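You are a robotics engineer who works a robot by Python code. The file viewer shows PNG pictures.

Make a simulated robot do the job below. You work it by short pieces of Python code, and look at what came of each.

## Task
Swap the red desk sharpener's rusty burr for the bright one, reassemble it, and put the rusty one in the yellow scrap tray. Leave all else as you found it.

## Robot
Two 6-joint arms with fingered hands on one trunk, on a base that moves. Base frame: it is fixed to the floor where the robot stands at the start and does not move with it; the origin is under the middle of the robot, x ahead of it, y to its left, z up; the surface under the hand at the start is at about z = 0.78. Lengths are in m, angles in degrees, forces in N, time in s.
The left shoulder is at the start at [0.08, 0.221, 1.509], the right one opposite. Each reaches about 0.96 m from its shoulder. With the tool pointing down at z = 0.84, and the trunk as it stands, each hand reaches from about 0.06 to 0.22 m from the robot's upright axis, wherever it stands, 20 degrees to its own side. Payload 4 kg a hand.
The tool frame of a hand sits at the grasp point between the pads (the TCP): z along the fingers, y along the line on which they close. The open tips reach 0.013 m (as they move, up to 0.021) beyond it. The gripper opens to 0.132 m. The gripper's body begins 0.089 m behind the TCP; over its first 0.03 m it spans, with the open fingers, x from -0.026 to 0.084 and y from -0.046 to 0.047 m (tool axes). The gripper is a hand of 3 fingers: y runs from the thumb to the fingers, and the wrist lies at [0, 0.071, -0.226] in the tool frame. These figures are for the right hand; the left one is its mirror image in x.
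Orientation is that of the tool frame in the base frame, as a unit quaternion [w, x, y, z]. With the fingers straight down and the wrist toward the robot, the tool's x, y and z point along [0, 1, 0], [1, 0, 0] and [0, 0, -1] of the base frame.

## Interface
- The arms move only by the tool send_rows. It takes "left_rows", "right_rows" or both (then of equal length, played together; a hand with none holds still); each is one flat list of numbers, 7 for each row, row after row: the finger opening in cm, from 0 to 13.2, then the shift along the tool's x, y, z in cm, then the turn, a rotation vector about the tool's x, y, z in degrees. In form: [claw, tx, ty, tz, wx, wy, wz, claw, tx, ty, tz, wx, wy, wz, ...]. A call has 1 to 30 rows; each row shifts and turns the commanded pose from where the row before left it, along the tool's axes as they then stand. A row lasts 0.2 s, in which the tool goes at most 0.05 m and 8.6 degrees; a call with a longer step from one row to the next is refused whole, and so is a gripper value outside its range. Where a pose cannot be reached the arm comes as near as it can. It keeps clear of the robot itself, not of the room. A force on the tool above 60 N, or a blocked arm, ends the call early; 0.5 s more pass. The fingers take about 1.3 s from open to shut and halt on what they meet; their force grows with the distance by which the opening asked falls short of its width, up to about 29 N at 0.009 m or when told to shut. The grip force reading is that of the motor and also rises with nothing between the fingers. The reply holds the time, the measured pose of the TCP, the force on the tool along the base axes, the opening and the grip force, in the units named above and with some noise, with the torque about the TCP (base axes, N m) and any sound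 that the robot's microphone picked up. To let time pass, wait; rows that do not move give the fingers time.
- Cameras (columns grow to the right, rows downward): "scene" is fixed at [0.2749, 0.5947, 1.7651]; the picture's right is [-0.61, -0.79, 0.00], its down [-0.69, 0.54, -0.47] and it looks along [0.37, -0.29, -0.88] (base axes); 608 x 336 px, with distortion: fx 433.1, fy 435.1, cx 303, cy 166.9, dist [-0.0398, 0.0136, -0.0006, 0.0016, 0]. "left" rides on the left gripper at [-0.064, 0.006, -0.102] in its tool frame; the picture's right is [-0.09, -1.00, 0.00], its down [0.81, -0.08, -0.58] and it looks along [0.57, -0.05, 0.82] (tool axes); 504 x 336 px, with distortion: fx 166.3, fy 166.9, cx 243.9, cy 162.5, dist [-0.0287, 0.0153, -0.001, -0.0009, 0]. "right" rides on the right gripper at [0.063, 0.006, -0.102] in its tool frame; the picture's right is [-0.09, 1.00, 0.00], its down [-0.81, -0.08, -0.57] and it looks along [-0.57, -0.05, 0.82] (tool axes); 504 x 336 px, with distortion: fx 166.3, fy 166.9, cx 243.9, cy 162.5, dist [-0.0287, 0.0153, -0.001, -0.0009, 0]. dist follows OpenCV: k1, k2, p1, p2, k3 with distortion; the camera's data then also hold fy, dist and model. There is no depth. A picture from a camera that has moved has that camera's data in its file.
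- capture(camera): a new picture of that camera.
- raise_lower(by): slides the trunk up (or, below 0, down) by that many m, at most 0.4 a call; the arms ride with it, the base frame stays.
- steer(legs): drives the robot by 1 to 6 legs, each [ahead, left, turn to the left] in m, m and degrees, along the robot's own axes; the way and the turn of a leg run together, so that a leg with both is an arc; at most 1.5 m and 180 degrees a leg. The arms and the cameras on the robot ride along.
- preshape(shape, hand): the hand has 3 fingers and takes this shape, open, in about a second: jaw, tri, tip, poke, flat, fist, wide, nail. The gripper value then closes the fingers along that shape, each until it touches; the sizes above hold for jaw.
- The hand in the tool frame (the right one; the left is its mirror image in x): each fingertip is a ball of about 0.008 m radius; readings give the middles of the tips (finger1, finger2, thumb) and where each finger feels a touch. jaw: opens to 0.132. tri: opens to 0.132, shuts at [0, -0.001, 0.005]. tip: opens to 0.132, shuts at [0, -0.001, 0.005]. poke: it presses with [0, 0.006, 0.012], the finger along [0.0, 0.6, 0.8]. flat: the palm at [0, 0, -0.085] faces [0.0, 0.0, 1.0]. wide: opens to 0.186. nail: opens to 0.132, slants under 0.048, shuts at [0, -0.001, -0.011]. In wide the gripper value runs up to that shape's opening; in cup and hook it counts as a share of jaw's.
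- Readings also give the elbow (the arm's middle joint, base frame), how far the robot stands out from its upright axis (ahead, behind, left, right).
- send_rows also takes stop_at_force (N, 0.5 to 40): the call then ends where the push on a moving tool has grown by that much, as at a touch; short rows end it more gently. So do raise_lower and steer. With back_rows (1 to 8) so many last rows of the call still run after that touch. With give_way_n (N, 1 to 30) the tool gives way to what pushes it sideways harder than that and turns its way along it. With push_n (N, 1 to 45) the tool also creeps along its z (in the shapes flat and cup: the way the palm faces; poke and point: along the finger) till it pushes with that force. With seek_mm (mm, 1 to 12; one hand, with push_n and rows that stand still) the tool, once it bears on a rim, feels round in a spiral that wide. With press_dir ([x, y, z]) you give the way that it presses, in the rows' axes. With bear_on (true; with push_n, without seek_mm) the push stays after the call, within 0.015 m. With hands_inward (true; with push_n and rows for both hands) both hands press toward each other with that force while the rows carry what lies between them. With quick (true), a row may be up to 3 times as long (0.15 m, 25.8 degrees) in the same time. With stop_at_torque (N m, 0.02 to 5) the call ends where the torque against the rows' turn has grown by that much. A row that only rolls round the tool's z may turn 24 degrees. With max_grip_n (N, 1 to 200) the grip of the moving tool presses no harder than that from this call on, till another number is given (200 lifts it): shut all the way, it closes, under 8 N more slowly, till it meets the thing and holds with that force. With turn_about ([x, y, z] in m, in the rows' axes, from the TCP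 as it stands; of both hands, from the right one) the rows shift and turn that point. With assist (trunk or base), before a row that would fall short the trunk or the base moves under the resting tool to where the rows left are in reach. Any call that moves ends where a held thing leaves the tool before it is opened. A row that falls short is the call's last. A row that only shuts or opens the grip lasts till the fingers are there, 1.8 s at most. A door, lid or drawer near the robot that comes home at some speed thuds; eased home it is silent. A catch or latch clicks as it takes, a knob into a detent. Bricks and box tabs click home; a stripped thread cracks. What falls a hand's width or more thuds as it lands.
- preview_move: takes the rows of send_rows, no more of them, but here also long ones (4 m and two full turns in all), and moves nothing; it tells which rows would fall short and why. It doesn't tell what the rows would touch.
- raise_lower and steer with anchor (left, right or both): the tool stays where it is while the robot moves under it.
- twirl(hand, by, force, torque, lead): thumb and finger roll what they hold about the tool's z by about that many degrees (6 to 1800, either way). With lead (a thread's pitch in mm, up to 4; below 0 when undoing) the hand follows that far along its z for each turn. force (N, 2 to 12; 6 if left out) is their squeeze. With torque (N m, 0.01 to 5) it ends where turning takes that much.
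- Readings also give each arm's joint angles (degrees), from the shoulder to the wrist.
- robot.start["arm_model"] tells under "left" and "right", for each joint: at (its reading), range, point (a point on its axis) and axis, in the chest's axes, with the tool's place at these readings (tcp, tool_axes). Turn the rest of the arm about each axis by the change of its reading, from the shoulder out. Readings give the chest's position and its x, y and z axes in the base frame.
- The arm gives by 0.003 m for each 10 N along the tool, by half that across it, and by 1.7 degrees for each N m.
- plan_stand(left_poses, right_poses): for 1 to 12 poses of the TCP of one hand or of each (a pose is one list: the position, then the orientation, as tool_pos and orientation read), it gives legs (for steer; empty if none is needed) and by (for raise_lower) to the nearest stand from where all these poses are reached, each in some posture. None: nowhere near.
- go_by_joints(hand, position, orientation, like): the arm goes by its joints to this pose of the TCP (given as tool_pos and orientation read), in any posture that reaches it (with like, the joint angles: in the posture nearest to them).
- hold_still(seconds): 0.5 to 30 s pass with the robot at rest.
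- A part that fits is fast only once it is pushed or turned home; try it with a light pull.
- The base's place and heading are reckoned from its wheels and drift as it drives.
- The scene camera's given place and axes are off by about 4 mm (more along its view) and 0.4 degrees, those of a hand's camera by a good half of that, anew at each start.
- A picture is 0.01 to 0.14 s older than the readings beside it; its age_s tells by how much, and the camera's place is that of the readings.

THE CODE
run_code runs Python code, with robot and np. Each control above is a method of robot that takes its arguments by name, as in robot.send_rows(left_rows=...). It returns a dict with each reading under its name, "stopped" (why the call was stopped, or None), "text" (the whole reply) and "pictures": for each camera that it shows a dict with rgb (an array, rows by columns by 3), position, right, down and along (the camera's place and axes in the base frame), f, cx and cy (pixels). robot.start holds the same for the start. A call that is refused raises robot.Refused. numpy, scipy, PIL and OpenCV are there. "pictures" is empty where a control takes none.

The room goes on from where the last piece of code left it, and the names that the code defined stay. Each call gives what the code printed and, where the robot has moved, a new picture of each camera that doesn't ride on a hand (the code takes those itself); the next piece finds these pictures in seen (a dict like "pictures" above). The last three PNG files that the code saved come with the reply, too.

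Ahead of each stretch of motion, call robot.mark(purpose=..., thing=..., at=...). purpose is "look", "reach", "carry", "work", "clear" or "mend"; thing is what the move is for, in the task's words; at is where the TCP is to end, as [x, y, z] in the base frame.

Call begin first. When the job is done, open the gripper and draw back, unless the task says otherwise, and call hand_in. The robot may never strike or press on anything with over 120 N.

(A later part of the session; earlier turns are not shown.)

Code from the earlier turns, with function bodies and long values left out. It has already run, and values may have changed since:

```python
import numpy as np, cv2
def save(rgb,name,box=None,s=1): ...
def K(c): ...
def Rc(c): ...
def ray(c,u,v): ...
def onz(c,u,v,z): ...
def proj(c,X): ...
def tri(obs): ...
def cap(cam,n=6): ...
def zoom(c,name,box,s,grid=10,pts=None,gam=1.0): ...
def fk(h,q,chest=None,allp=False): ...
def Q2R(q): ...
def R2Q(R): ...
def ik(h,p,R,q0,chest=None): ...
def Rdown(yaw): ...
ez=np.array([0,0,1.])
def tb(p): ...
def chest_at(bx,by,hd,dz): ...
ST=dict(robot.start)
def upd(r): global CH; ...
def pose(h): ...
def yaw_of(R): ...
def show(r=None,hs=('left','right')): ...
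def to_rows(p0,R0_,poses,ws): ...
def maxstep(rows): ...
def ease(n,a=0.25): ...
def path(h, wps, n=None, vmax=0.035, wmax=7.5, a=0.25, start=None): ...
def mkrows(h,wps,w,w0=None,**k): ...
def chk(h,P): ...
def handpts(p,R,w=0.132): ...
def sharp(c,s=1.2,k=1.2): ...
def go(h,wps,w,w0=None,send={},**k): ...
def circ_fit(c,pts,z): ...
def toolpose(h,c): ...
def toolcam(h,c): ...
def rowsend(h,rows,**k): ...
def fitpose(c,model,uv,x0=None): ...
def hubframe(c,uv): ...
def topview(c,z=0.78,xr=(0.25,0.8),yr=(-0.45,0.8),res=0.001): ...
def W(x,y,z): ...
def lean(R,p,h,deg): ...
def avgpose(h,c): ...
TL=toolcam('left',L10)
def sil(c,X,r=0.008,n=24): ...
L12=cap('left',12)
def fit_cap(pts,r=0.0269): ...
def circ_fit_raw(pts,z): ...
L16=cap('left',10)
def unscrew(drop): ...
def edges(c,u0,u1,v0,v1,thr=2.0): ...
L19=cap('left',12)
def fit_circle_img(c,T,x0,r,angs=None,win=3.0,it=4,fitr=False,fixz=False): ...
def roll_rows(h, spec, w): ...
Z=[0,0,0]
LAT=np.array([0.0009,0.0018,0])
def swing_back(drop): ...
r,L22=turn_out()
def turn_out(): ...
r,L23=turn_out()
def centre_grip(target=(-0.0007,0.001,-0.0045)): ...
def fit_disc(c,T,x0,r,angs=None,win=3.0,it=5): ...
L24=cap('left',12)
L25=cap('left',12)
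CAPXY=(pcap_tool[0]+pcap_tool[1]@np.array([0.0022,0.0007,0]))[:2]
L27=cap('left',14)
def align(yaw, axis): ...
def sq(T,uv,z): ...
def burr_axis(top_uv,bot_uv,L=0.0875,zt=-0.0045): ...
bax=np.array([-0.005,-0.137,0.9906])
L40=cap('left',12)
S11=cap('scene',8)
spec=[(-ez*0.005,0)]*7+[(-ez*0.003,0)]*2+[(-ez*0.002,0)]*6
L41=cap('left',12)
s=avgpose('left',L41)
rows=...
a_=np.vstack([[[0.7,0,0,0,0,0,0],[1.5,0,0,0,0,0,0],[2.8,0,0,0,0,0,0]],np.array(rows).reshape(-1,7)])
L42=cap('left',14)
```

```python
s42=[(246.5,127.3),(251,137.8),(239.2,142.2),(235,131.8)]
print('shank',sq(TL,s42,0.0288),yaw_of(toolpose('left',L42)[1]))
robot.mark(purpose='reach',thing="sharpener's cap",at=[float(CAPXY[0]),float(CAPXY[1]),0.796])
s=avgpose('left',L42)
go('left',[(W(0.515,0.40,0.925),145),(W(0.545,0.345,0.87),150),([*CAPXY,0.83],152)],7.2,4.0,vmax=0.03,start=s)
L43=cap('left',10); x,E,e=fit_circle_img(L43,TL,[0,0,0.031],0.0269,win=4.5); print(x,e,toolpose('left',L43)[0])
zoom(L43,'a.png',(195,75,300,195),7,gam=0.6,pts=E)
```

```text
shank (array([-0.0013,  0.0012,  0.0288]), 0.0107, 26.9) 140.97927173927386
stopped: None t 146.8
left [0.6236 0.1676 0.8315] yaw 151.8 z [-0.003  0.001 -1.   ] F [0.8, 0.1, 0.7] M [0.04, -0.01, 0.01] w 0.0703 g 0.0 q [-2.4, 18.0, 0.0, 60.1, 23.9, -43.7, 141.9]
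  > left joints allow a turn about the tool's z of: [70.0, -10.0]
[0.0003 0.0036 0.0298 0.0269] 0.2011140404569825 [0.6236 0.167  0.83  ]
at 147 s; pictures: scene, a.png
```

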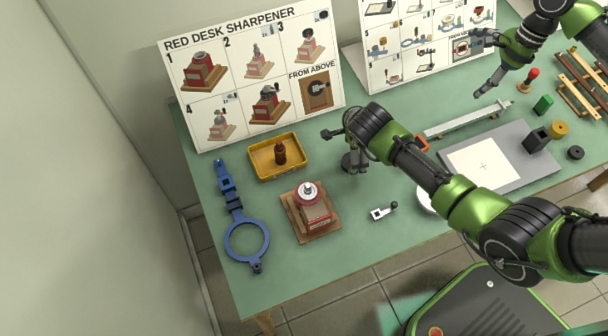

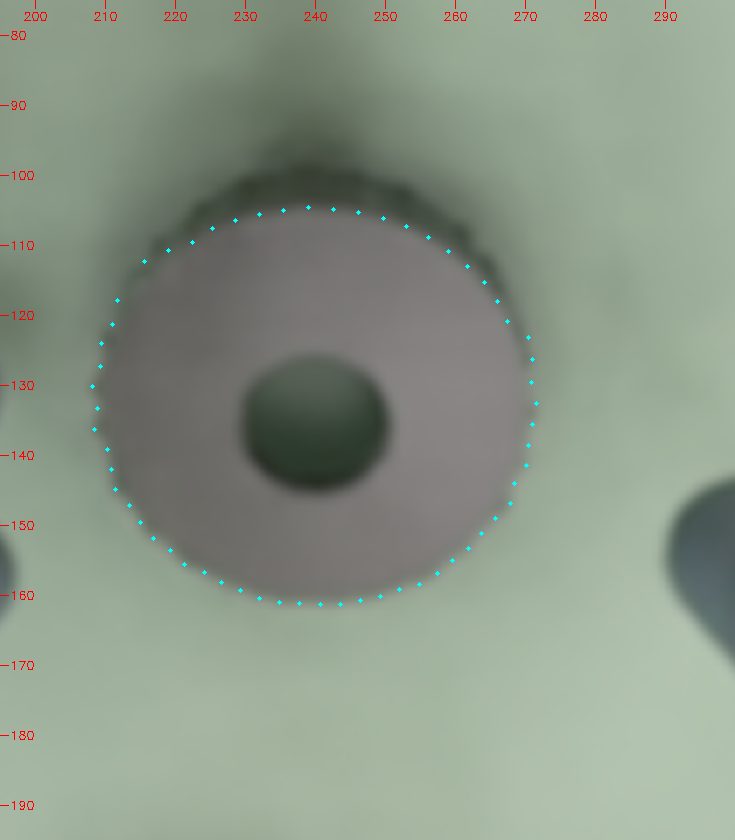

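```python
r=rowsend('left',[[7.0,0.05,0.1,0.6,0,0,0],[7.0,0.05,0.1,1.1,0,0,0],[6.9,0.03,0.06,1.0,0,0,0],[6.7,0,0,0.5,0,0,0],[6.5,0,0,0.22,0,0,0],[0,0,0,0,0,0,0],[0,0,0,0,0,0,0]],max_grip_n=20)
L44=cap('left',10); x,E,e=fit_disc(L44,TL,[0,0.001,-0.003,0,0],0.0269,win=4.5); print(x[:3],np.degrees(x[3:]).round(1),round(e,2),toolpose('left',L44)[0],ST['left_fingertips'])
zoom(L44,'a.png',(195,85,300,195),7,gam=0.6,pts=E)
```

```text
stopped: None t 149.7
left [0.6202 0.1673 0.7956] yaw 151.8 z [-0.003  0.001 -1.   ] F [-1.0, -0.1, -0.6] M [-0.03, 0.01, 0.0] w 0.0471 g 20.1 q [-2.5, 20.2, 0.0, 50.7, 27.5, -37.1, 137.1]
  > left_mean force: [0.22, 0.05, 0.1]
  > left_touch: [[-0.0097, 0.0276, 0.0043], [0.0109, 0.0285, 0.0047], [-0.0001, -0.0252, 0.0025]]
  > right_mean force: [-0.26, 0.05, 0.16]
  > left joints allow a turn about the tool's z of: [50.0, -10.0]
[-0.0017  0.0024 -0.0044] [ 1. -1.] 0.11 [0.6198 0.1662 0.7951] [[-0.0132, 0.031, 0.0044], [0.0123, 0.033, 0.0049], [-0.0006, -0.0308, 0.0031]]
at 150 s; pictures: scene, a.png
```

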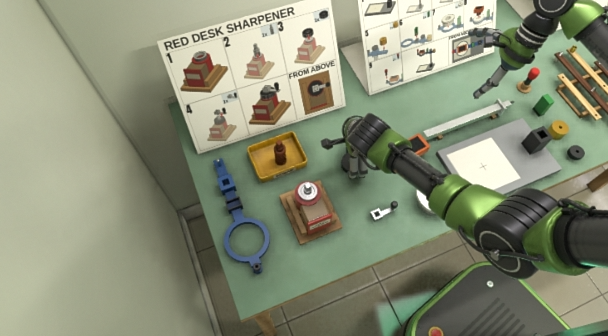

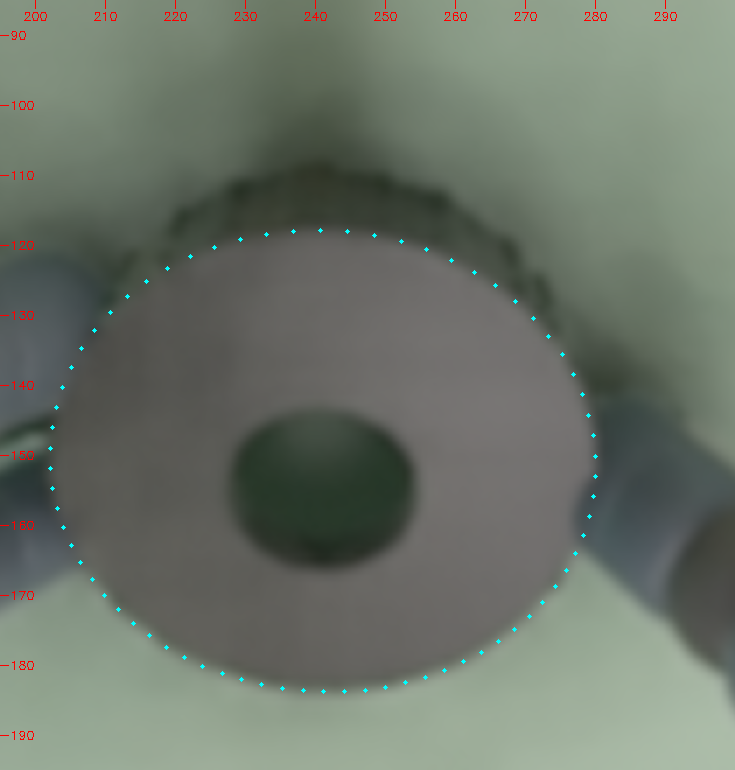

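```python
Rc_=Rdown(181); ctop=np.array([-0.0012,0.002,-0.004])
ph=np.array([0.5985,0.3283,0.923])-Rc_@ctop; print(ph)
robot.mark(purpose='carry',thing="sharpener's cap",at=[float(ph[0]),float(ph[1]),0.882])
s=avgpose('left',L44)
rows,P=mkrows('left',[(s[0]+[0,0.004,0.05],153),(W(0.525,0.385,0.92),163),(ph+[0,-0.015,0.01],177),(ph,181)],0,vmax=0.03,start=s)
pv=robot.preview_move(left_rows=rows)['text']; print(pv,maxstep(rows)); assert 'fall short' not in pv
print([tb(p).round(3) for p,R in P])
r=upd(robot.send_rows(left_rows=rows)); show(r,('left',))
L45=cap('left',14); x,E,e=fit_disc(L45,TL,[0,0.001,-0.003,0,0],0.0269,win=4.5); print(x[:3],np.degrees(x[3:]).round(1),round(e,2),toolpose('left',L45)[0])
zoom(L45,'a.png',(195,70,300,195),8,gam=0.6,pts=E)
```

```text
[0.6005 0.3271 0.919 ]
every row is in reach
left fingertips at the last pose, as now bent (base frame): [[0.568, 0.339, 0.914], [0.566, 0.315, 0.914], [0.63, 0.329, 0.916]] (12, np.float64(3.15), np.float64(4.41))
[array([0.55 , 0.331, 0.8  ]), array([0.55 , 0.332, 0.815]), array([0.549, 0.334, 0.837]), array([0.547, 0.34 , 0.864]), array([0.54 , 0.354, 0.891]), array([0.531, 0.372, 0.913]), array([0.522, 0.392, 0.922]), array([0.511, 0.416, 0.926]), array([0.499, 0.444, 0.928]), array([0.491, 0.465, 0.929]), array([0.488, 0.476, 0.922]), array([0.487, 0.48 , 0.919])]
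stopped: None t 152.6
left [0.5989 0.328  0.9201] yaw -178.9 z [ 0.004  0.001 -1.   ] F [-0.2, -0.4, 0.2] M [0.01, -0.01, 0.02] w 0.0471 g 20.1 q [13.4, 11.7, 0.0, 84.1, 9.7, -56.4, 165.1]
  > left_touch: [[-0.0099, 0.0263, 0.0047], [0.0101, 0.0275, 0.0052], [0.0002, -0.0245, 0.0032]]
  > left joints allow a turn about the tool's z of: [130.0, 0.0]
[-0.0014  0.0023 -0.004 ] [ 0.9 -0.7] 0.15 [0.6012 0.3278 0.9197]
at 153 s; pictures: scene, a.png
```

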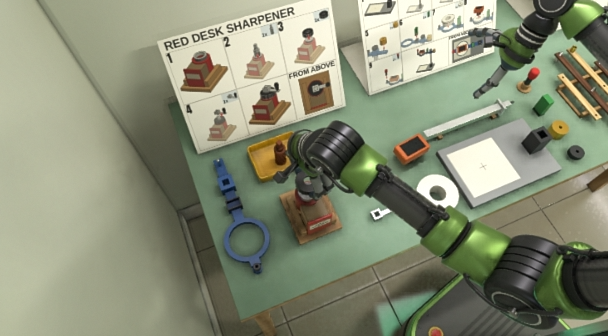

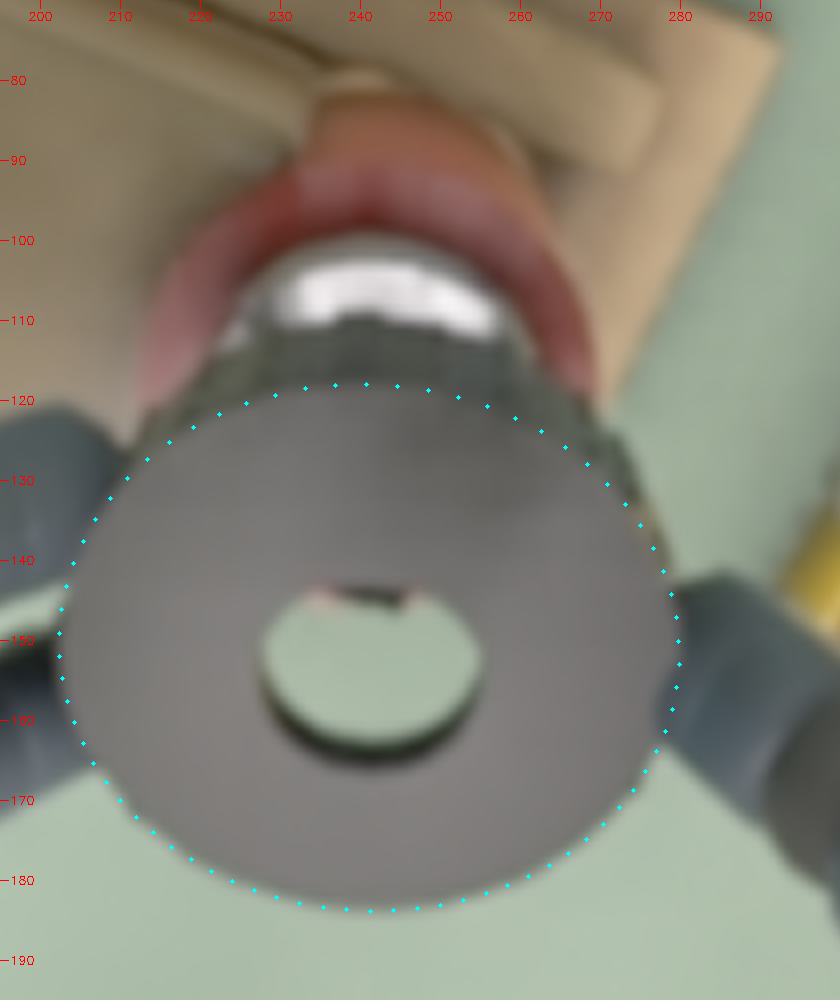

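```python
def body_in_tool(c,angs=np.r_[105:256:5],x0=(-0.001,0.002)):
    zb=toolpose('left',c)[0][2]-0.859
    return fit_circle_img(c,TL,[*x0,zb],0.0297,angs=angs,fixz=True,win=2.5)
for n,c in [('L12',L12),('L16',L16),('L22',L22),('L25',L25),('L45',L45)]:
    xb,E,e=body_in_tool(c,angs=np.r_[105:256:5] if n in('L25','L45') else np.r_[130:231:5]); xc,_,_=fit_circle_img(c,TL,[0,0.001,-0.003],0.0269,win=4.5)
    print(n,xb[:3],round(e,2),xc[:3])
for n,c in [('L27',L27),('L42',L42)]:
    xb,E_,e=body_in_tool(c,x0=(-0.001,0)); print(n,xb[:3],round(e,2))
zoom(L45,'a.png',(205,75,280,130),13,gam=0.8,pts=E)
```

```text
L12 [0.0003 0.0015 0.0148] 0.19 [-0.001   0.0016 -0.0042]
L16 [0.0006 0.001  0.0158] 0.19 [-0.0008  0.0012 -0.0044]
L22 [-0.0004  0.0018  0.0199] 0.1 [-0.0018  0.0019 -0.0032]
L25 [-0.      0.003   0.0532] 0.16 [ 0.0029  0.0019 -0.0002]
L45 [-0.0007  0.0032  0.0607] 0.29 [-0.0013  0.0022 -0.0037]
L27 [-0.0013 -0.0009  0.0672] 0.2
L42 [-0.0012  0.0013  0.0688] 0.1
at 153 s; pictures: a.png
```

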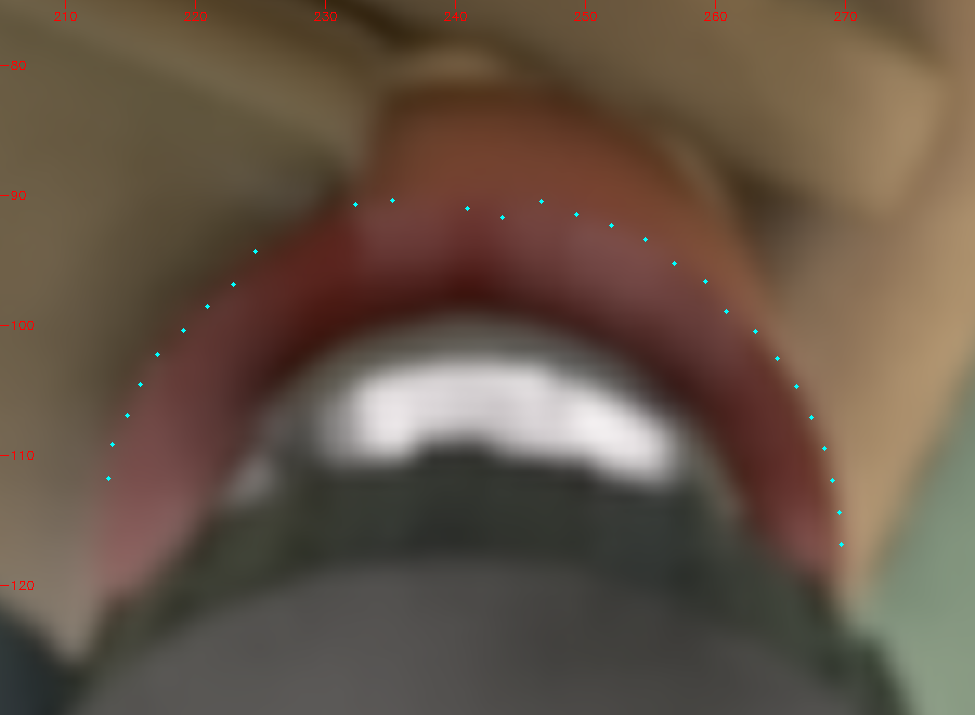

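```python
robot.mark(purpose='work',thing="sharpener's cap",at=[0.6,0.328,0.881])
rows=[[0,0,0.09,0.3,0,0,0]]+[[0,0,0,0.5,0,0,0]]*3+[[0,0,0,0.3,0,0,0]]*4+[[0,0,0,0.2,0,0,0]]*7
r=rowsend('left',rows,stop_at_force=3)
L46=cap('left',14); x,E,e=fit_disc(L46,TL,[0,0.001,-0.003,0,0],0.0269,win=4.5); print(x[:3],np.degrees(x[3:]).round(1),round(e,2),toolpose('left',L46)[0])
print(body_in_tool(L46,np.r_[130:231:5])[0])
zoom(L46,'a.png',(195,80,300,195),8,gam=0.6,pts=E)
```

```text
stopped: stopped in row 14 (left hand): the force on the tool changed by as much as was asked; the commanded pose now lies on the row's line, as far along as the tool got t 155.9
left [0.5973 0.3277 0.8843] yaw -178.9 z [ 0.004  0.001 -1.   ] F [-0.7, -0.5, 1.6] M [0.01, 0.05, 0.01] w 0.0471 g 19.9 q [13.4, 11.8, 0.0, 77.8, 10.4, -50.3, 163.9]
  > left_touch: [[-0.0094, 0.0258, 0.0051], [0.0098, 0.0261, 0.0047], [0.0002, -0.0255, 0.004]]
  > left joints allow a turn about the tool's z of: [340.0, 0.0]
  > stopped in row 14 (left hand): the force on the tool changed by as much as was asked; the commanded pose now lies on the row's line, as far along as the tool got
[-0.0012  0.0017 -0.0042] [ 0.5 -2.1] 0.1 [0.5982 0.3275 0.8848]
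[-0.0008  0.001   0.0258  0.0297]
at 156 s; pictures: scene, a.png
```

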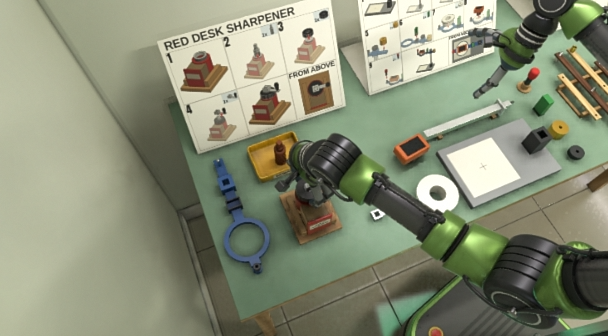

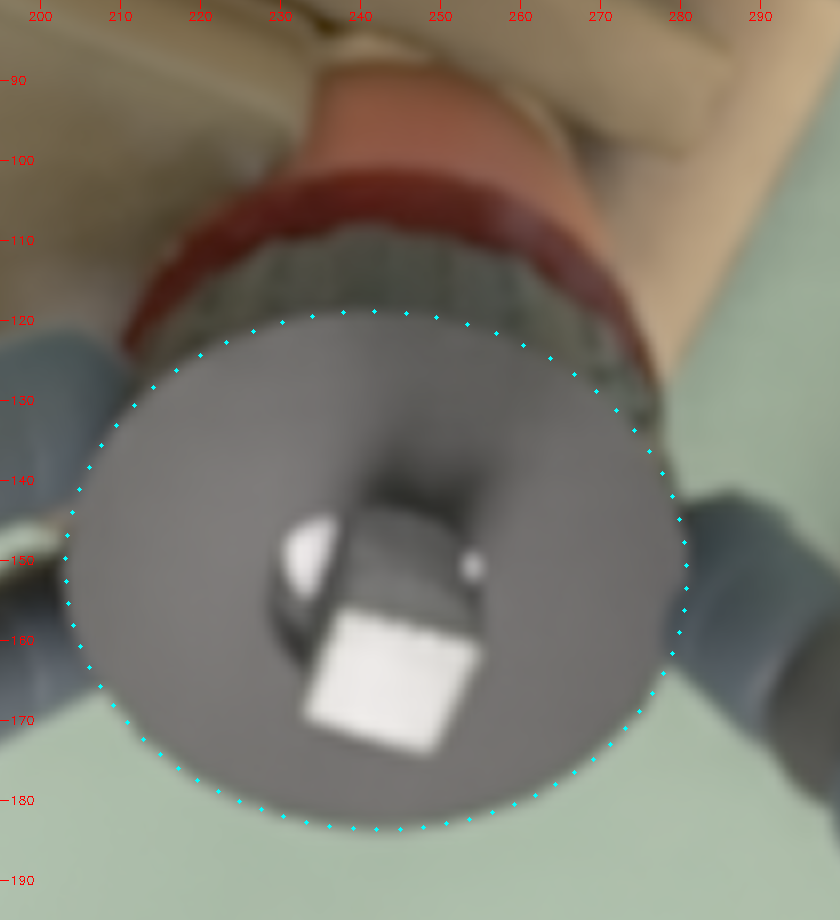

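```python
s46=[(238,155.7),(255.3,161.3),(249,174.6),(232.7,169.3)]
for z in [-0.016,-0.0142,-0.012]: print(sq(TL,s46,z))
print('L42 ref',[sq(TL,s42,z) for z in (0.0288,0.031)])
for n,c in [('L16',L16),('L19',L19),('L23',L23),('L24',L24),('L46',L46)]:
    print(n,[(float(a_),b_) for a_,b_ in edges(c,238,245,84,125,6)],toolpose('left',c)[0][2])
for a0 in [np.r_[105:256:5],np.r_[120:241:5]]:
    print(body_in_tool(L46,a0)[0],body_in_tool(L23,a0)[0],fit_circle_img(L23,TL,[0,0.001,-0.003],0.0269,win=4.5)[0])
```

```text
(array([-0.0016,  0.0004, -0.016 ]), 0.0114, -15.3)
(array([-0.0003,  0.0003, -0.0142]), 0.01164, -15.3)
(array([ 0.0013,  0.0001, -0.012 ]), 0.01193, -15.3)
L42 ref [(array([-0.0013,  0.0012,  0.0288]), 0.0107, 26.9), (array([-0.0003,  0.0011,  0.031 ]), 0.01088, 26.9)]
L16 [(85.2, 12), (87.7, 28), (90.9, 32), (93.9, 8), (106.6, 30), (109.7, 14), (119.4, 24)] 0.8748217292334721
L19 [(85.6, 13), (87.9, 8), (89.6, 11), (104.4, 15), (107.9, 15), (117.2, 8)] 0.8765242878121902
L23 [(84.5, 14), (86.7, 29), (90.0, 29), (93.3, 9), (104.6, 33), (109.2, 13), (118.3, 17)] 0.881075975100003
L24 [(86.5, 15), (89.2, 27), (91.9, 8), (102.7, 31), (110.6, 13), (122.2, 26)] 0.8865180082178852
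L46 [(84.2, 28), (87.4, 31), (89.8, 11), (101.0, 26), (108.2, 14), (118.9, 21)] 0.8847989710464745
[-0.0008  0.001   0.0258  0.0297] [0.0008 0.0009 0.0221 0.0297] [-0.0006  0.001  -0.002   0.0269]
[-0.0008  0.001   0.0258  0.0297] [0.0008 0.0009 0.0221 0.0297] [-0.0006  0.001  -0.002   0.0269]
at 156 s; pictures: none, as the robot has not moved
```

```python
rows=[[0,-0.05,-0.05,0,0,0,0],[0,-0.05,-0.04,0,0,0,0]]+[[0,0,0,0.12,0,0,0]]*6
r=rowsend('left',rows,stop_at_force=4)
L47=cap('left',14); x,E,e=fit_disc(L47,TL,[0,0.001,-0.003,0,0],0.0269,win=4.5); print(x[:3],np.degrees(x[3:]).round(1),round(e,2),toolpose('left',L47)[0])
print(body_in_tool(L47,np.r_[120:241:5])[0],[(float(a_),b_) for a_,b_ in edges(L47,238,245,84,125,6)])
zoom(L47,'a.png',(195,80,300,195),8,gam=0.6,pts=E)
```

```text
stopped: stopped in row 7 (left hand): the force on the tool changed by as much as was asked; the commanded pose now lies on the row's line, as far along as the tool got t 157.8
left [0.5986 0.3283 0.8844] yaw -178.9 z [ 0.004  0.001 -1.   ] F [-0.8, 1.0, 1.3] M [-0.02, -0.01, -0.01] w 0.0472 g 20.5 q [13.4, 12.0, 0.0, 77.5, 10.4, -50.2, 163.8]
  > left_touch: [[-0.009, 0.0259, 0.0048], [0.0099, 0.0264, 0.005], [0.0007, -0.0262, 0.0036]]
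  > left joints allow a turn about the tool's z of: [340.0, 0.0]
  > stopped in row 7 (left hand): the force on the tool changed by as much as was asked; the commanded pose now lies on the row's line, as far along as the tool got
[-0.0011  0.0016 -0.0042] [ 0.2 -2.7] 0.09 [0.5989 0.3282 0.8833]
[-0.0004  0.0022  0.0243  0.0297] [(85.4, 20), (88.0, 31), (90.9, 9), (101.8, 31), (108.3, 15), (119.4, 29)]
at 158 s; pictures: scene, a.png
```

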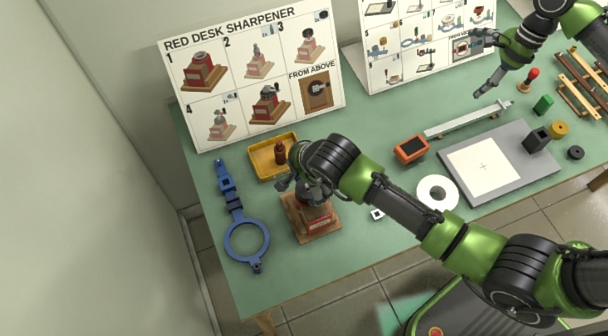

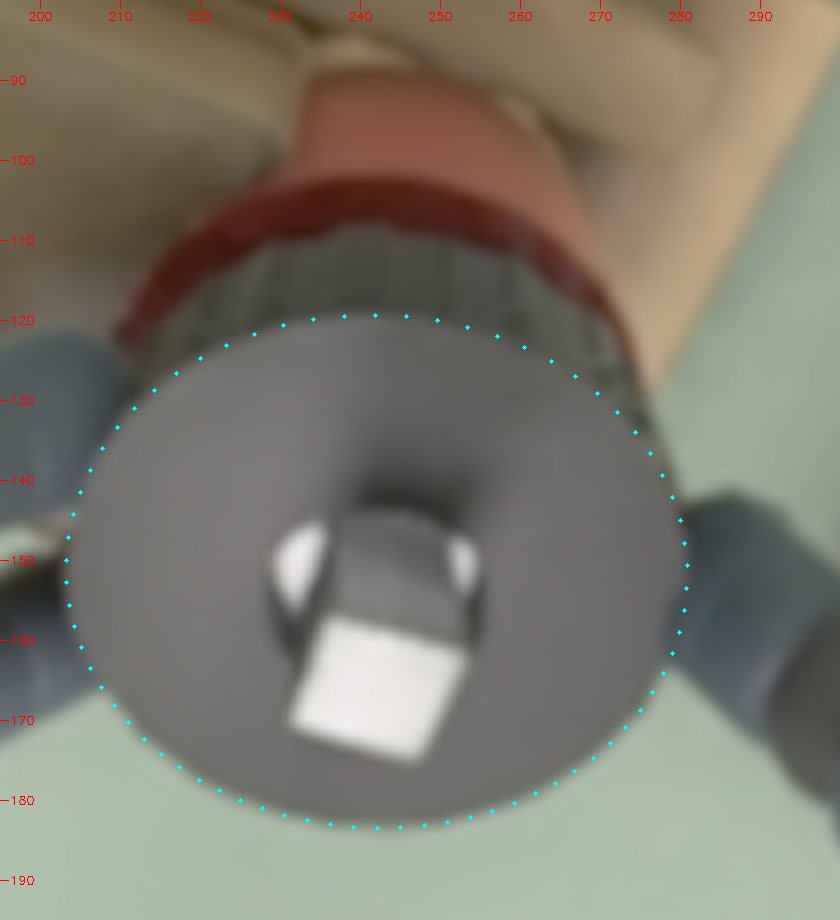

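```python
rows=[[0,-0.06,0.01,0,0,0,0]]*3+[[0,0,0,0.1,0,0,0]]*2+[[0,0,0,0,0,0,0]]*3
r=rowsend('left',rows)
def capstate(c,name='a.png'):
    x,E,e=fit_disc(c,TL,[0,0.001,-0.003,0,0],0.0269,win=4.5); z=toolpose('left',c)[0][2]
    print('cap',x[:3],np.degrees(x[3:]).round(1),round(e,2),'top z %.4f'%(z-x[2]),'body',body_in_tool(c,np.r_[120:241:5])[0][:2],[(float(a_),b_) for a_,b_ in edges(c,238,245,97,125,8)])
    if name: zoom(c,name,(195,80,300,195),8,gam=0.6,pts=E)
    return x
L48=cap('left',14); capstate(L48)
```

```text
stopped: None t 159.4
left [0.5987 0.3297 0.8815] yaw -178.9 z [ 0.001 -0.001 -1.   ] F [-2.2, -1.3, -0.9] M [0.01, 0.13, 0.01] w 0.0475 g 20.0 q [13.6, 12.2, 0.0, 76.7, 10.6, -49.9, 163.5]
  > left_mean force: [-2.22, -1.05, -0.06]
  > left_touch: [[-0.0095, 0.0262, 0.0052], [0.0111, 0.0273, 0.0051], [-0.0001, -0.0265, 0.004]]
  > right_mean force: [-0.21, 0.13, 0.12]
  > left joints allow a turn about the tool's z of: [340.0, 0.0]
cap [-0.001   0.0017 -0.0043] [-0.4 -1. ] 0.11 top z 0.8852 body [0.0008 0.0017] [(104.5, 32), (108.9, 16), (119.1, 21)]
at 159 s; pictures: scene, a.png
```

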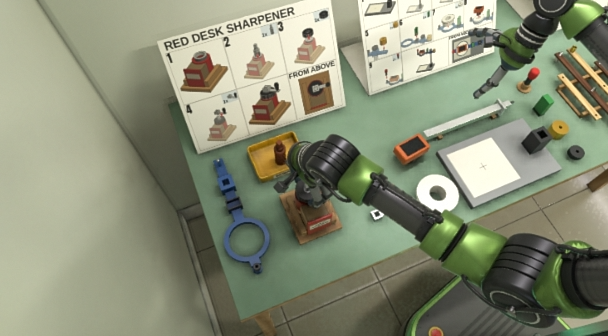

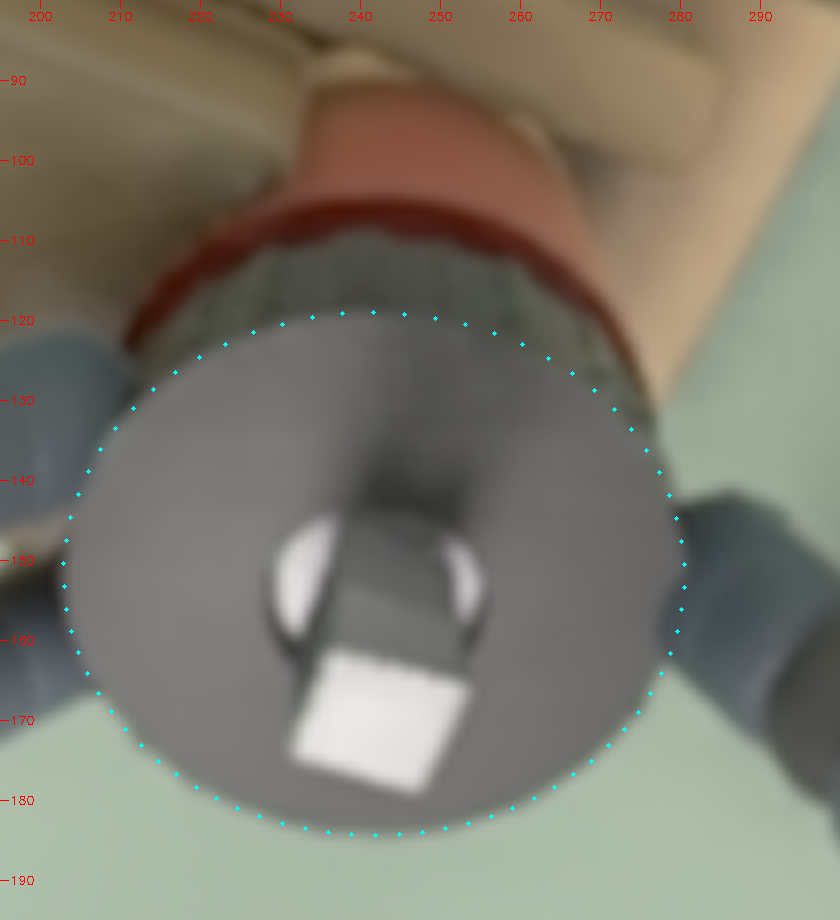

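```python
spec=[(np.array([-0.0005,-0.0003,-0.001]),0)]+[(-ez*0.001,0)]*5
r=rowsend('left',roll_rows('left',spec,0),stop_at_force=3)
L49=cap('left',8); x=capstate(L49)
if np.abs(np.degrees(x[3:])).max()<2.0:
    spec=[(-ez*.0012,4),(-LAT/4,8),(Z,10),(Z,12),(Z,12),(-ez*.0004-LAT/4,8),(Z,12),(Z,12),(Z,12),(-ez*.0004-LAT/4,8),(Z,12),(Z,12),(-LAT/4,8),(Z,4),(Z,0),(Z,0)]
    print(sum(a for _,a in spec))
    r=rowsend('left',roll_rows('left',spec,0),stop_at_torque=0.25)
    L50=cap('left',10); x=capstate(L50,'b.png')
```

```text
stopped: stopped in row 5 (left hand): the force on the tool changed by as much as was asked; the commanded pose now lies on the row's line, as far along as the tool got t 160.8
left [0.5984 0.3297 0.8814] yaw -178.9 z [ 0.003  0.    -1.   ] F [0.5, -0.7, 0.2] M [0.03, 0.06, 0.0] w 0.0472 g 20.2 q [13.6, 12.0, 0.0, 77.0, 10.6, -49.9, 163.5]
  > left_touch: [[-0.0091, 0.0255, 0.0046], [0.0117, 0.0264, 0.0053], [0.0006, -0.0264, 0.0038]]
  > left joints allow a turn about the tool's z of: [340.0, 0.0]
  > stopped in row 5 (left hand): the force on the tool changed by as much as was asked; the commanded pose now lies on the row's line, as far along as the tool got
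cap [-0.0009  0.0014 -0.0041] [-0.7 -0.5] 0.16 top z 0.8850 body [0.0008 0.0014] [(104.6, 33), (109.1, 15), (119.3, 20)]
134
stopped: None t 164.1
left [0.5979 0.3273 0.8806] yaw 47.4 z [ 0.002 -0.007 -1.   ] F [1.6, -3.1, 3.2] M [0.01, -0.03, 0.06] w 0.0472 g 20.3 q [15.9, 40.3, 0.0, 31.7, 21.1, -106.4, 31.1]
  > left_mean force: [1.6, -3.48, 2.99]
  > left_touch: [[-0.0092, 0.0248, 0.0041], [0.0106, 0.0258, 0.0055], [-0.0002, -0.0275, 0.0038]]
  > right_mean force: [0.14, 0.01, -0.26]
  > left joints allow a turn about the tool's z of: [210.0, -140.0]
cap [-0.0011  0.0006 -0.0044] [-0.2 -0.6] 0.18 top z 0.8842 body [0.0005 0.0005] [(104.7, 15), (109.6, 14), (119.0, 9)]
at 164 s; pictures: scene, a.png, b.png
```

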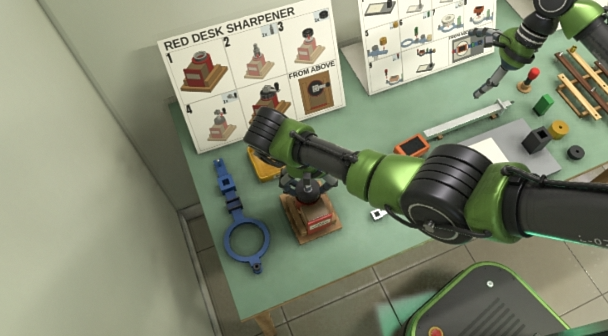

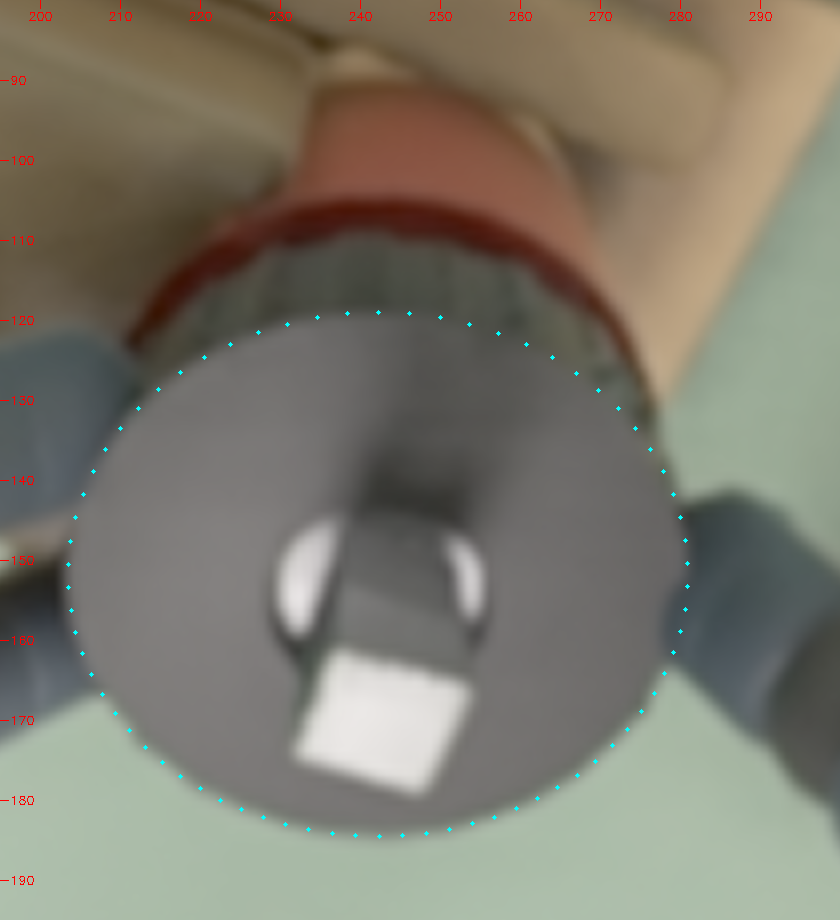

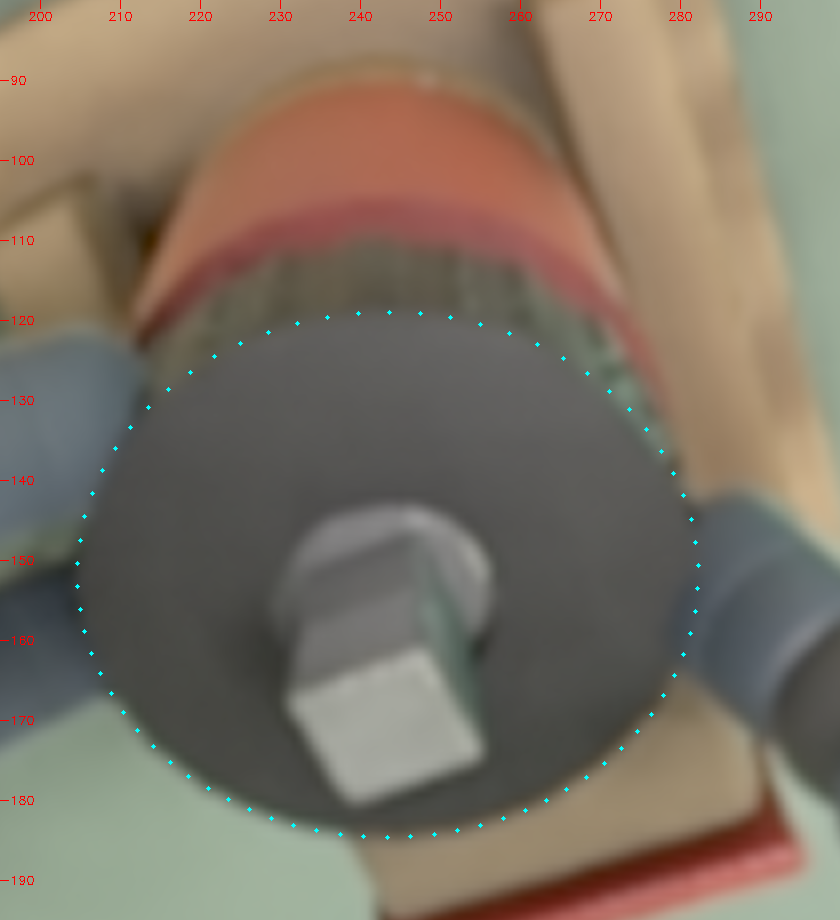

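```python
def swing_ccw(rise,ang=134):
    steps=np.array([6,16,23,23,23,23,14,6.]); 
    if ang<134: 
        k=max(1,int(np.ceil((ang-12)/23))); steps=np.r_[6,[(ang-12)/k]*k,6]
    spec=[(ez*rise,0),(LAT/2,-steps[0])]+[(Z,-d) for d in steps[1:-1]]+[(LAT/2,-steps[-1])]
    return rowsend('left',roll_rows('left',spec,6.5))
def turn_in(tq=0.25,push=0.002):
    spec=[(-ez*push*.6,5),(Z,10)]+[(Z,15)]*3+[(-ez*push*.2-LAT/2,8)]+[(Z,15)]*3+[(Z,11),(-ez*push*.2-LAT/2,7),(Z,3),(Z,0),(Z,0)]
    r=rowsend('left',roll_rows('left',spec,0),stop_at_torque=tq)
    c=cap('left',8); x=capstate(c); return r,c,x
tin=134
for i in range(2):
    r=swing_ccw(0.0012)
    if r['stopped']: break
    centre_grip(); r,c,x=turn_in(); tin+=134; print('in',tin)
    if r['stopped'] or np.abs(np.degrees(x[3:])).max()>2.2: break
```

```text
stopped: None t 166.6
left [0.5981 0.3291 0.8794] yaw -178.9 z [ 0.004 -0.007 -1.   ] F [0.4, -0.3, -0.6] M [0.04, 0.04, 0.01] w 0.0647 g 0.1 q [13.8, 12.1, 0.0, 76.5, 11.1, -49.5, 163.3]
  > left joints allow a turn about the tool's z of: [190.0, 0.0]
cap [-0.0002  0.0019 -0.004   0.0269] 0.1398888918989121 top z 0.8822298116198178
stopped: None t 168.1
left [0.598  0.3289 0.879 ] yaw -179.0 z [ 0.001 -0.007 -1.   ] F [1.6, 0.4, -0.2] M [-0.04, 0.13, -0.04] w 0.0479 g 20.6 q [13.8, 12.2, 0.0, 76.5, 11.1, -49.7, 163.2]
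  > left_mean force: [0.41, -0.07, -0.11]
  > left_touch: [[-0.0092, 0.0267, 0.0051], [0.0106, 0.0267, 0.005], [-0.0013, -0.0263, 0.0034]]
  > right_mean force: [-0.25, 0.01, -0.12]
  > left joints allow a turn about the tool's z of: [190.0, 0.0]
stopped: None t 171.0
left [0.5983 0.3267 0.8777] yaw 47.3 z [ 0.003 -0.008 -1.   ] F [-0.8, -4.6, 1.5] M [0.05, 0.0, 0.07] w 0.0475 g 20.3 q [15.9, 40.4, 0.0, 31.2, 20.9, -106.0, 30.7]
  > left_mean force: [-1.66, -4.15, 1.1]
  > left_touch: [[-0.0101, 0.0255, 0.0051], [0.0103, 0.0261, 0.0052], [-0.001, -0.0271, 0.0032]]
  > right_mean force: [-0.1, 0.33, 0.11]
  > left joints allow a turn about the tool's z of: [210.0, -140.0]
cap [-0.0019  0.0005 -0.0064] [-1.2 -1.5] 0.2 top z 0.8850 body [0.0006 0.0006] [(105.3, 11), (110.3, 17)]
in 268
stopped: None t 173.4
left [0.5989 0.3306 0.879 ] yaw -178.9 z [ 0.009 -0.003 -1.   ] F [-0.1, 0.0, 0.7] M [0.0, 0.01, 0.01] w 0.0648 g 0.1 q [13.8, 12.2, 0.0, 76.5, 11.0, -49.2, 163.2]
  > left joints allow a turn about the tool's z of: [150.0, 0.0]
cap [ 0.0009  0.0027 -0.0036  0.0269] 0.18122339928708908 top z 0.8834009629550053
stopped: None t 174.9
left [0.598  0.3297 0.8765] yaw -178.9 z [ 0.007 -0.001 -1.   ] F [1.4, 0.8, -0.5] M [0.0, 0.11, 0.05] w 0.0474 g 20.0 q [13.7, 11.9, 0.0, 76.7, 10.9, -49.3, 163.3]
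  > left_touch: [[-0.0087, 0.0257, 0.0053], [0.0108, 0.0275, 0.005], [0.0005, -0.0256, 0.0033]]
  > left joints allow a turn about the tool's z of: [340.0, 0.0]
stopped: None t 177.9
left [0.5978 0.3268 0.8774] yaw 47.4 z [ 0.002 -0.005 -1.   ] F [3.7, -3.4, 0.7] M [0.01, 0.0, 0.04] w 0.047 g 20.4 q [15.8, 40.2, 0.0, 31.4, 20.8, -106.0, 31.0]
  > left_mean force: [2.63, -3.72, -0.18]
  > left_touch: [[-0.0108, 0.0254, 0.0052], [0.0105, 0.0262, 0.0051], [0.0004, -0.0259, 0.0028]]
  > right_mean force: [-0.1, -0.06, -0.04]
  > left joints allow a turn about the tool's z of: [60.0, -140.0]
cap [-0.0008  0.0012 -0.0056] [ 0.6 -1. ] 0.18 top z 0.8822 body [0.0008 0.0008] [(106.4, 11), (111.3, 17), (120.4, 9)]
in 402
at 178 s; pictures: scene, a.png
```

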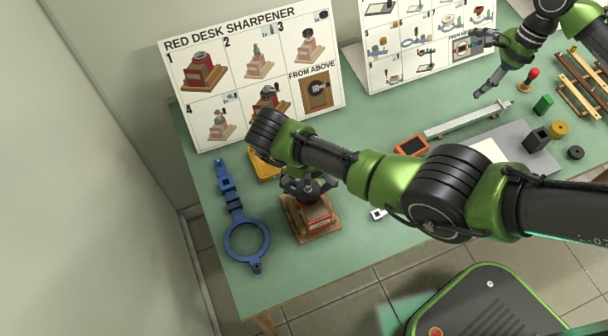

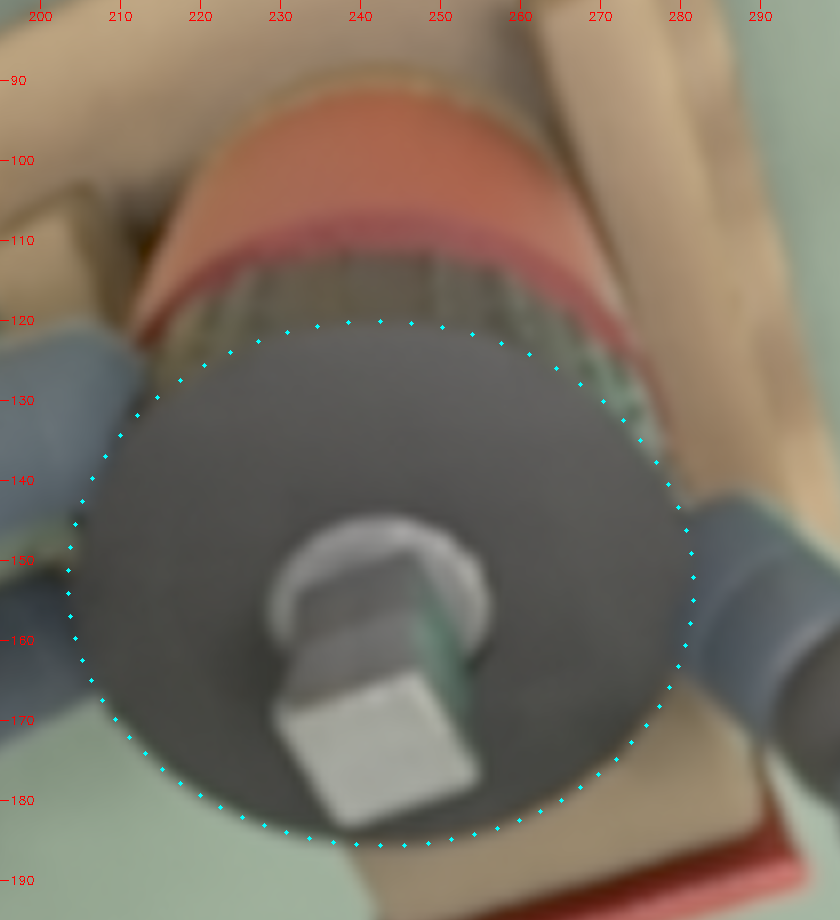

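```python
LAT=np.array([0.0005,0.0024,0])
for i in range(3):
    r=swing_ccw(0.0012)
    if r['stopped']: break
    centre_grip(); r,c,x=turn_in(push=0.0022); tin+=134; print('in',tin)
    if r['stopped'] or np.abs(np.degrees(x[3:])).max()>2.5: break
```

```text
stopped: None t 180.2
left [0.597  0.3299 0.8796] yaw -178.9 z [ 0.001  0.001 -1.   ] F [0.7, 0.5, 0.2] M [0.01, 0.01, 0.03] w 0.0652 g 0.1 q [13.7, 11.9, 0.0, 76.8, 10.6, -49.6, 163.4]
  > left joints allow a turn about the tool's z of: [340.0, 0.0]
cap [ 0.0004  0.     -0.0036  0.0269] 0.15040094064438897 top z 0.8816408730264542
stopped: None t 181.9
left [0.5983 0.3296 0.877 ] yaw -178.9 z [-0.001  0.001 -1.   ] F [3.0, -0.7, 0.1] M [0.01, 0.03, -0.07] w 0.0476 g 20.5 q [13.6, 12.1, 0.0, 76.3, 10.6, -49.3, 163.4]
  > left_touch: [[-0.008, 0.026, 0.0049], [0.0092, 0.0275, 0.0047], [-0.0015, -0.0273, 0.0037]]
  > left joints allow a turn about the tool's z of: [160.0, 0.0]
stopped: None t 184.8
left [0.5982 0.326  0.8761] yaw 47.3 z [ 0.004 -0.001 -1.   ] F [2.6, 1.8, 1.9] M [0.08, -0.02, 0.05] w 0.0474 g 20.0 q [15.6, 40.0, 0.0, 31.6, 20.7, -105.8, 31.1]
  > left_mean force: [2.11, 1.33, 2.16]
  > left_touch: [[-0.0089, 0.0266, 0.0051], [0.0088, 0.0269, 0.0054], [-0.0004, -0.0262, 0.0031]]
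  > right_mean force: [-0.23, 0.05, 0.37]
  > left joints allow a turn about the tool's z of: [20.0, -140.0]
cap [-0.0013  0.0016 -0.0065] [ 0.5 -1.3] 0.22 top z 0.8814 body [0.0002 0.0011] [(106.4, 13), (111.0, 16)]
in 536
stopped: None t 187.2
left [0.5976 0.3287 0.8755] yaw -178.7 z [ 0.007 -0.004 -1.   ] F [0.3, -0.3, 0.2] M [-0.02, 0.0, 0.01] w 0.065 g 0.0 q [13.6, 11.9, 0.0, 76.3, 10.8, -49.0, 163.4]
  > left joints allow a turn about the tool's z of: [150.0, 0.0]
cap [-0.0014  0.0006 -0.0051  0.0269] 0.18711649197081004 top z 0.881643274129288
stopped: None t 188.8
left [0.5968 0.3289 0.8768] yaw -178.7 z [ 0.004 -0.001 -1.   ] F [2.2, -0.2, 0.7] M [0.03, 0.1, 0.05] w 0.0472 g 19.5 q [13.5, 12.0, 0.0, 76.2, 10.7, -49.0, 163.5]
  > left_mean force: [0.69, -0.03, -0.12]
  > left_touch: [[-0.0097, 0.0255, 0.0049], [0.0099, 0.0266, 0.0046], [0.0007, -0.0271, 0.0044]]
  > right_mean force: [0.05, 0.2, 0.37]
  > left joints allow a turn about the tool's z of: [150.0, 0.0]
stopped: None t 191.7
left [0.598  0.3269 0.8741] yaw 47.2 z [ 0.    -0.004 -1.   ] F [-2.7, 0.1, 3.0] M [0.08, -0.05, 0.05] w 0.047 g 20.2 q [15.7, 41.7, 0.0, 28.1, 20.6, -104.5, 30.3]
  > left_mean force: [-2.46, 0.74, 3.75]
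  > left_touch: [[-0.0102, 0.0253, 0.0054], [0.0101, 0.0265, 0.0051], [0.0013, -0.0278, 0.0039]]
  > right_mean force: [0.08, -0.05, -0.24]
  > left joints allow a turn about the tool's z of: [10.0, -140.0]
cap [-0.0018  0.001  -0.0073] [-1.4 -1.5] 0.24 top z 0.8815 body [0.0001 0.0011] [(106.4, 14), (110.7, 14), (119.8, 9)]
in 670
stopped: None t 194.1
left [0.5961 0.3294 0.8762] yaw -178.9 z [ 0.007 -0.004 -1.   ] F [0.2, 0.3, -0.5] M [0.02, 0.0, -0.01] w 0.0651 g 0.0 q [13.7, 11.8, 0.0, 76.4, 10.9, -48.9, 163.3]
  > left joints allow a turn about the tool's z of: [150.0, 0.0]
cap [-0.0009  0.0004 -0.0043  0.0269] 0.19449688148485322 top z 0.8803083994132873
stopped: None t 195.7
left [0.5978 0.3285 0.8756] yaw -178.9 z [ 0.007 -0.004 -1.   ] F [2.1, -0.6, 0.5] M [-0.01, 0.06, -0.02] w 0.048 g 20.0 q [13.6, 11.9, 0.0, 76.3, 10.9, -48.9, 163.3]
  > left_mean force: [0.33, -0.17, 0.16]
  > left_touch: [[-0.0085, 0.026, 0.0045], [0.0086, 0.0269, 0.0057], [-0.0002, -0.0262, 0.0025]]
  > right_mean force: [-0.17, 0.08, 0.03]
  > left joints allow a turn about the tool's z of: [150.0, 0.0]
stopped: None t 198.7
left [0.5976 0.3265 0.8753] yaw 47.3 z [ 0.003 -0.01  -1.   ] F [0.1, 2.5, 4.5] M [0.05, -0.03, 0.05] w 0.0478 g 20.3 q [15.8, 41.1, 0.0, 29.2, 20.7, -104.9, 30.4]
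  > left_mean force: [0.06, 2.43, 3.47]
  > left_touch: [[-0.0098, 0.0267, 0.0045], [0.0091, 0.0268, 0.0047], [-0.0003, -0.026, 0.0031]]
  > right_mean force: [-0.29, -0.24, 0.03]
  > left joints allow a turn about the tool's z of: [20.0, -140.0]
cap [-0.0016  0.0016 -0.0062] [ 0.5 -1.2] 0.23 top z 0.8806 body [0.0001 0.0011] [(106.3, 13), (110.1, 16), (119.3, 15)]
in 804
at 199 s; pictures: scene, a.png
```

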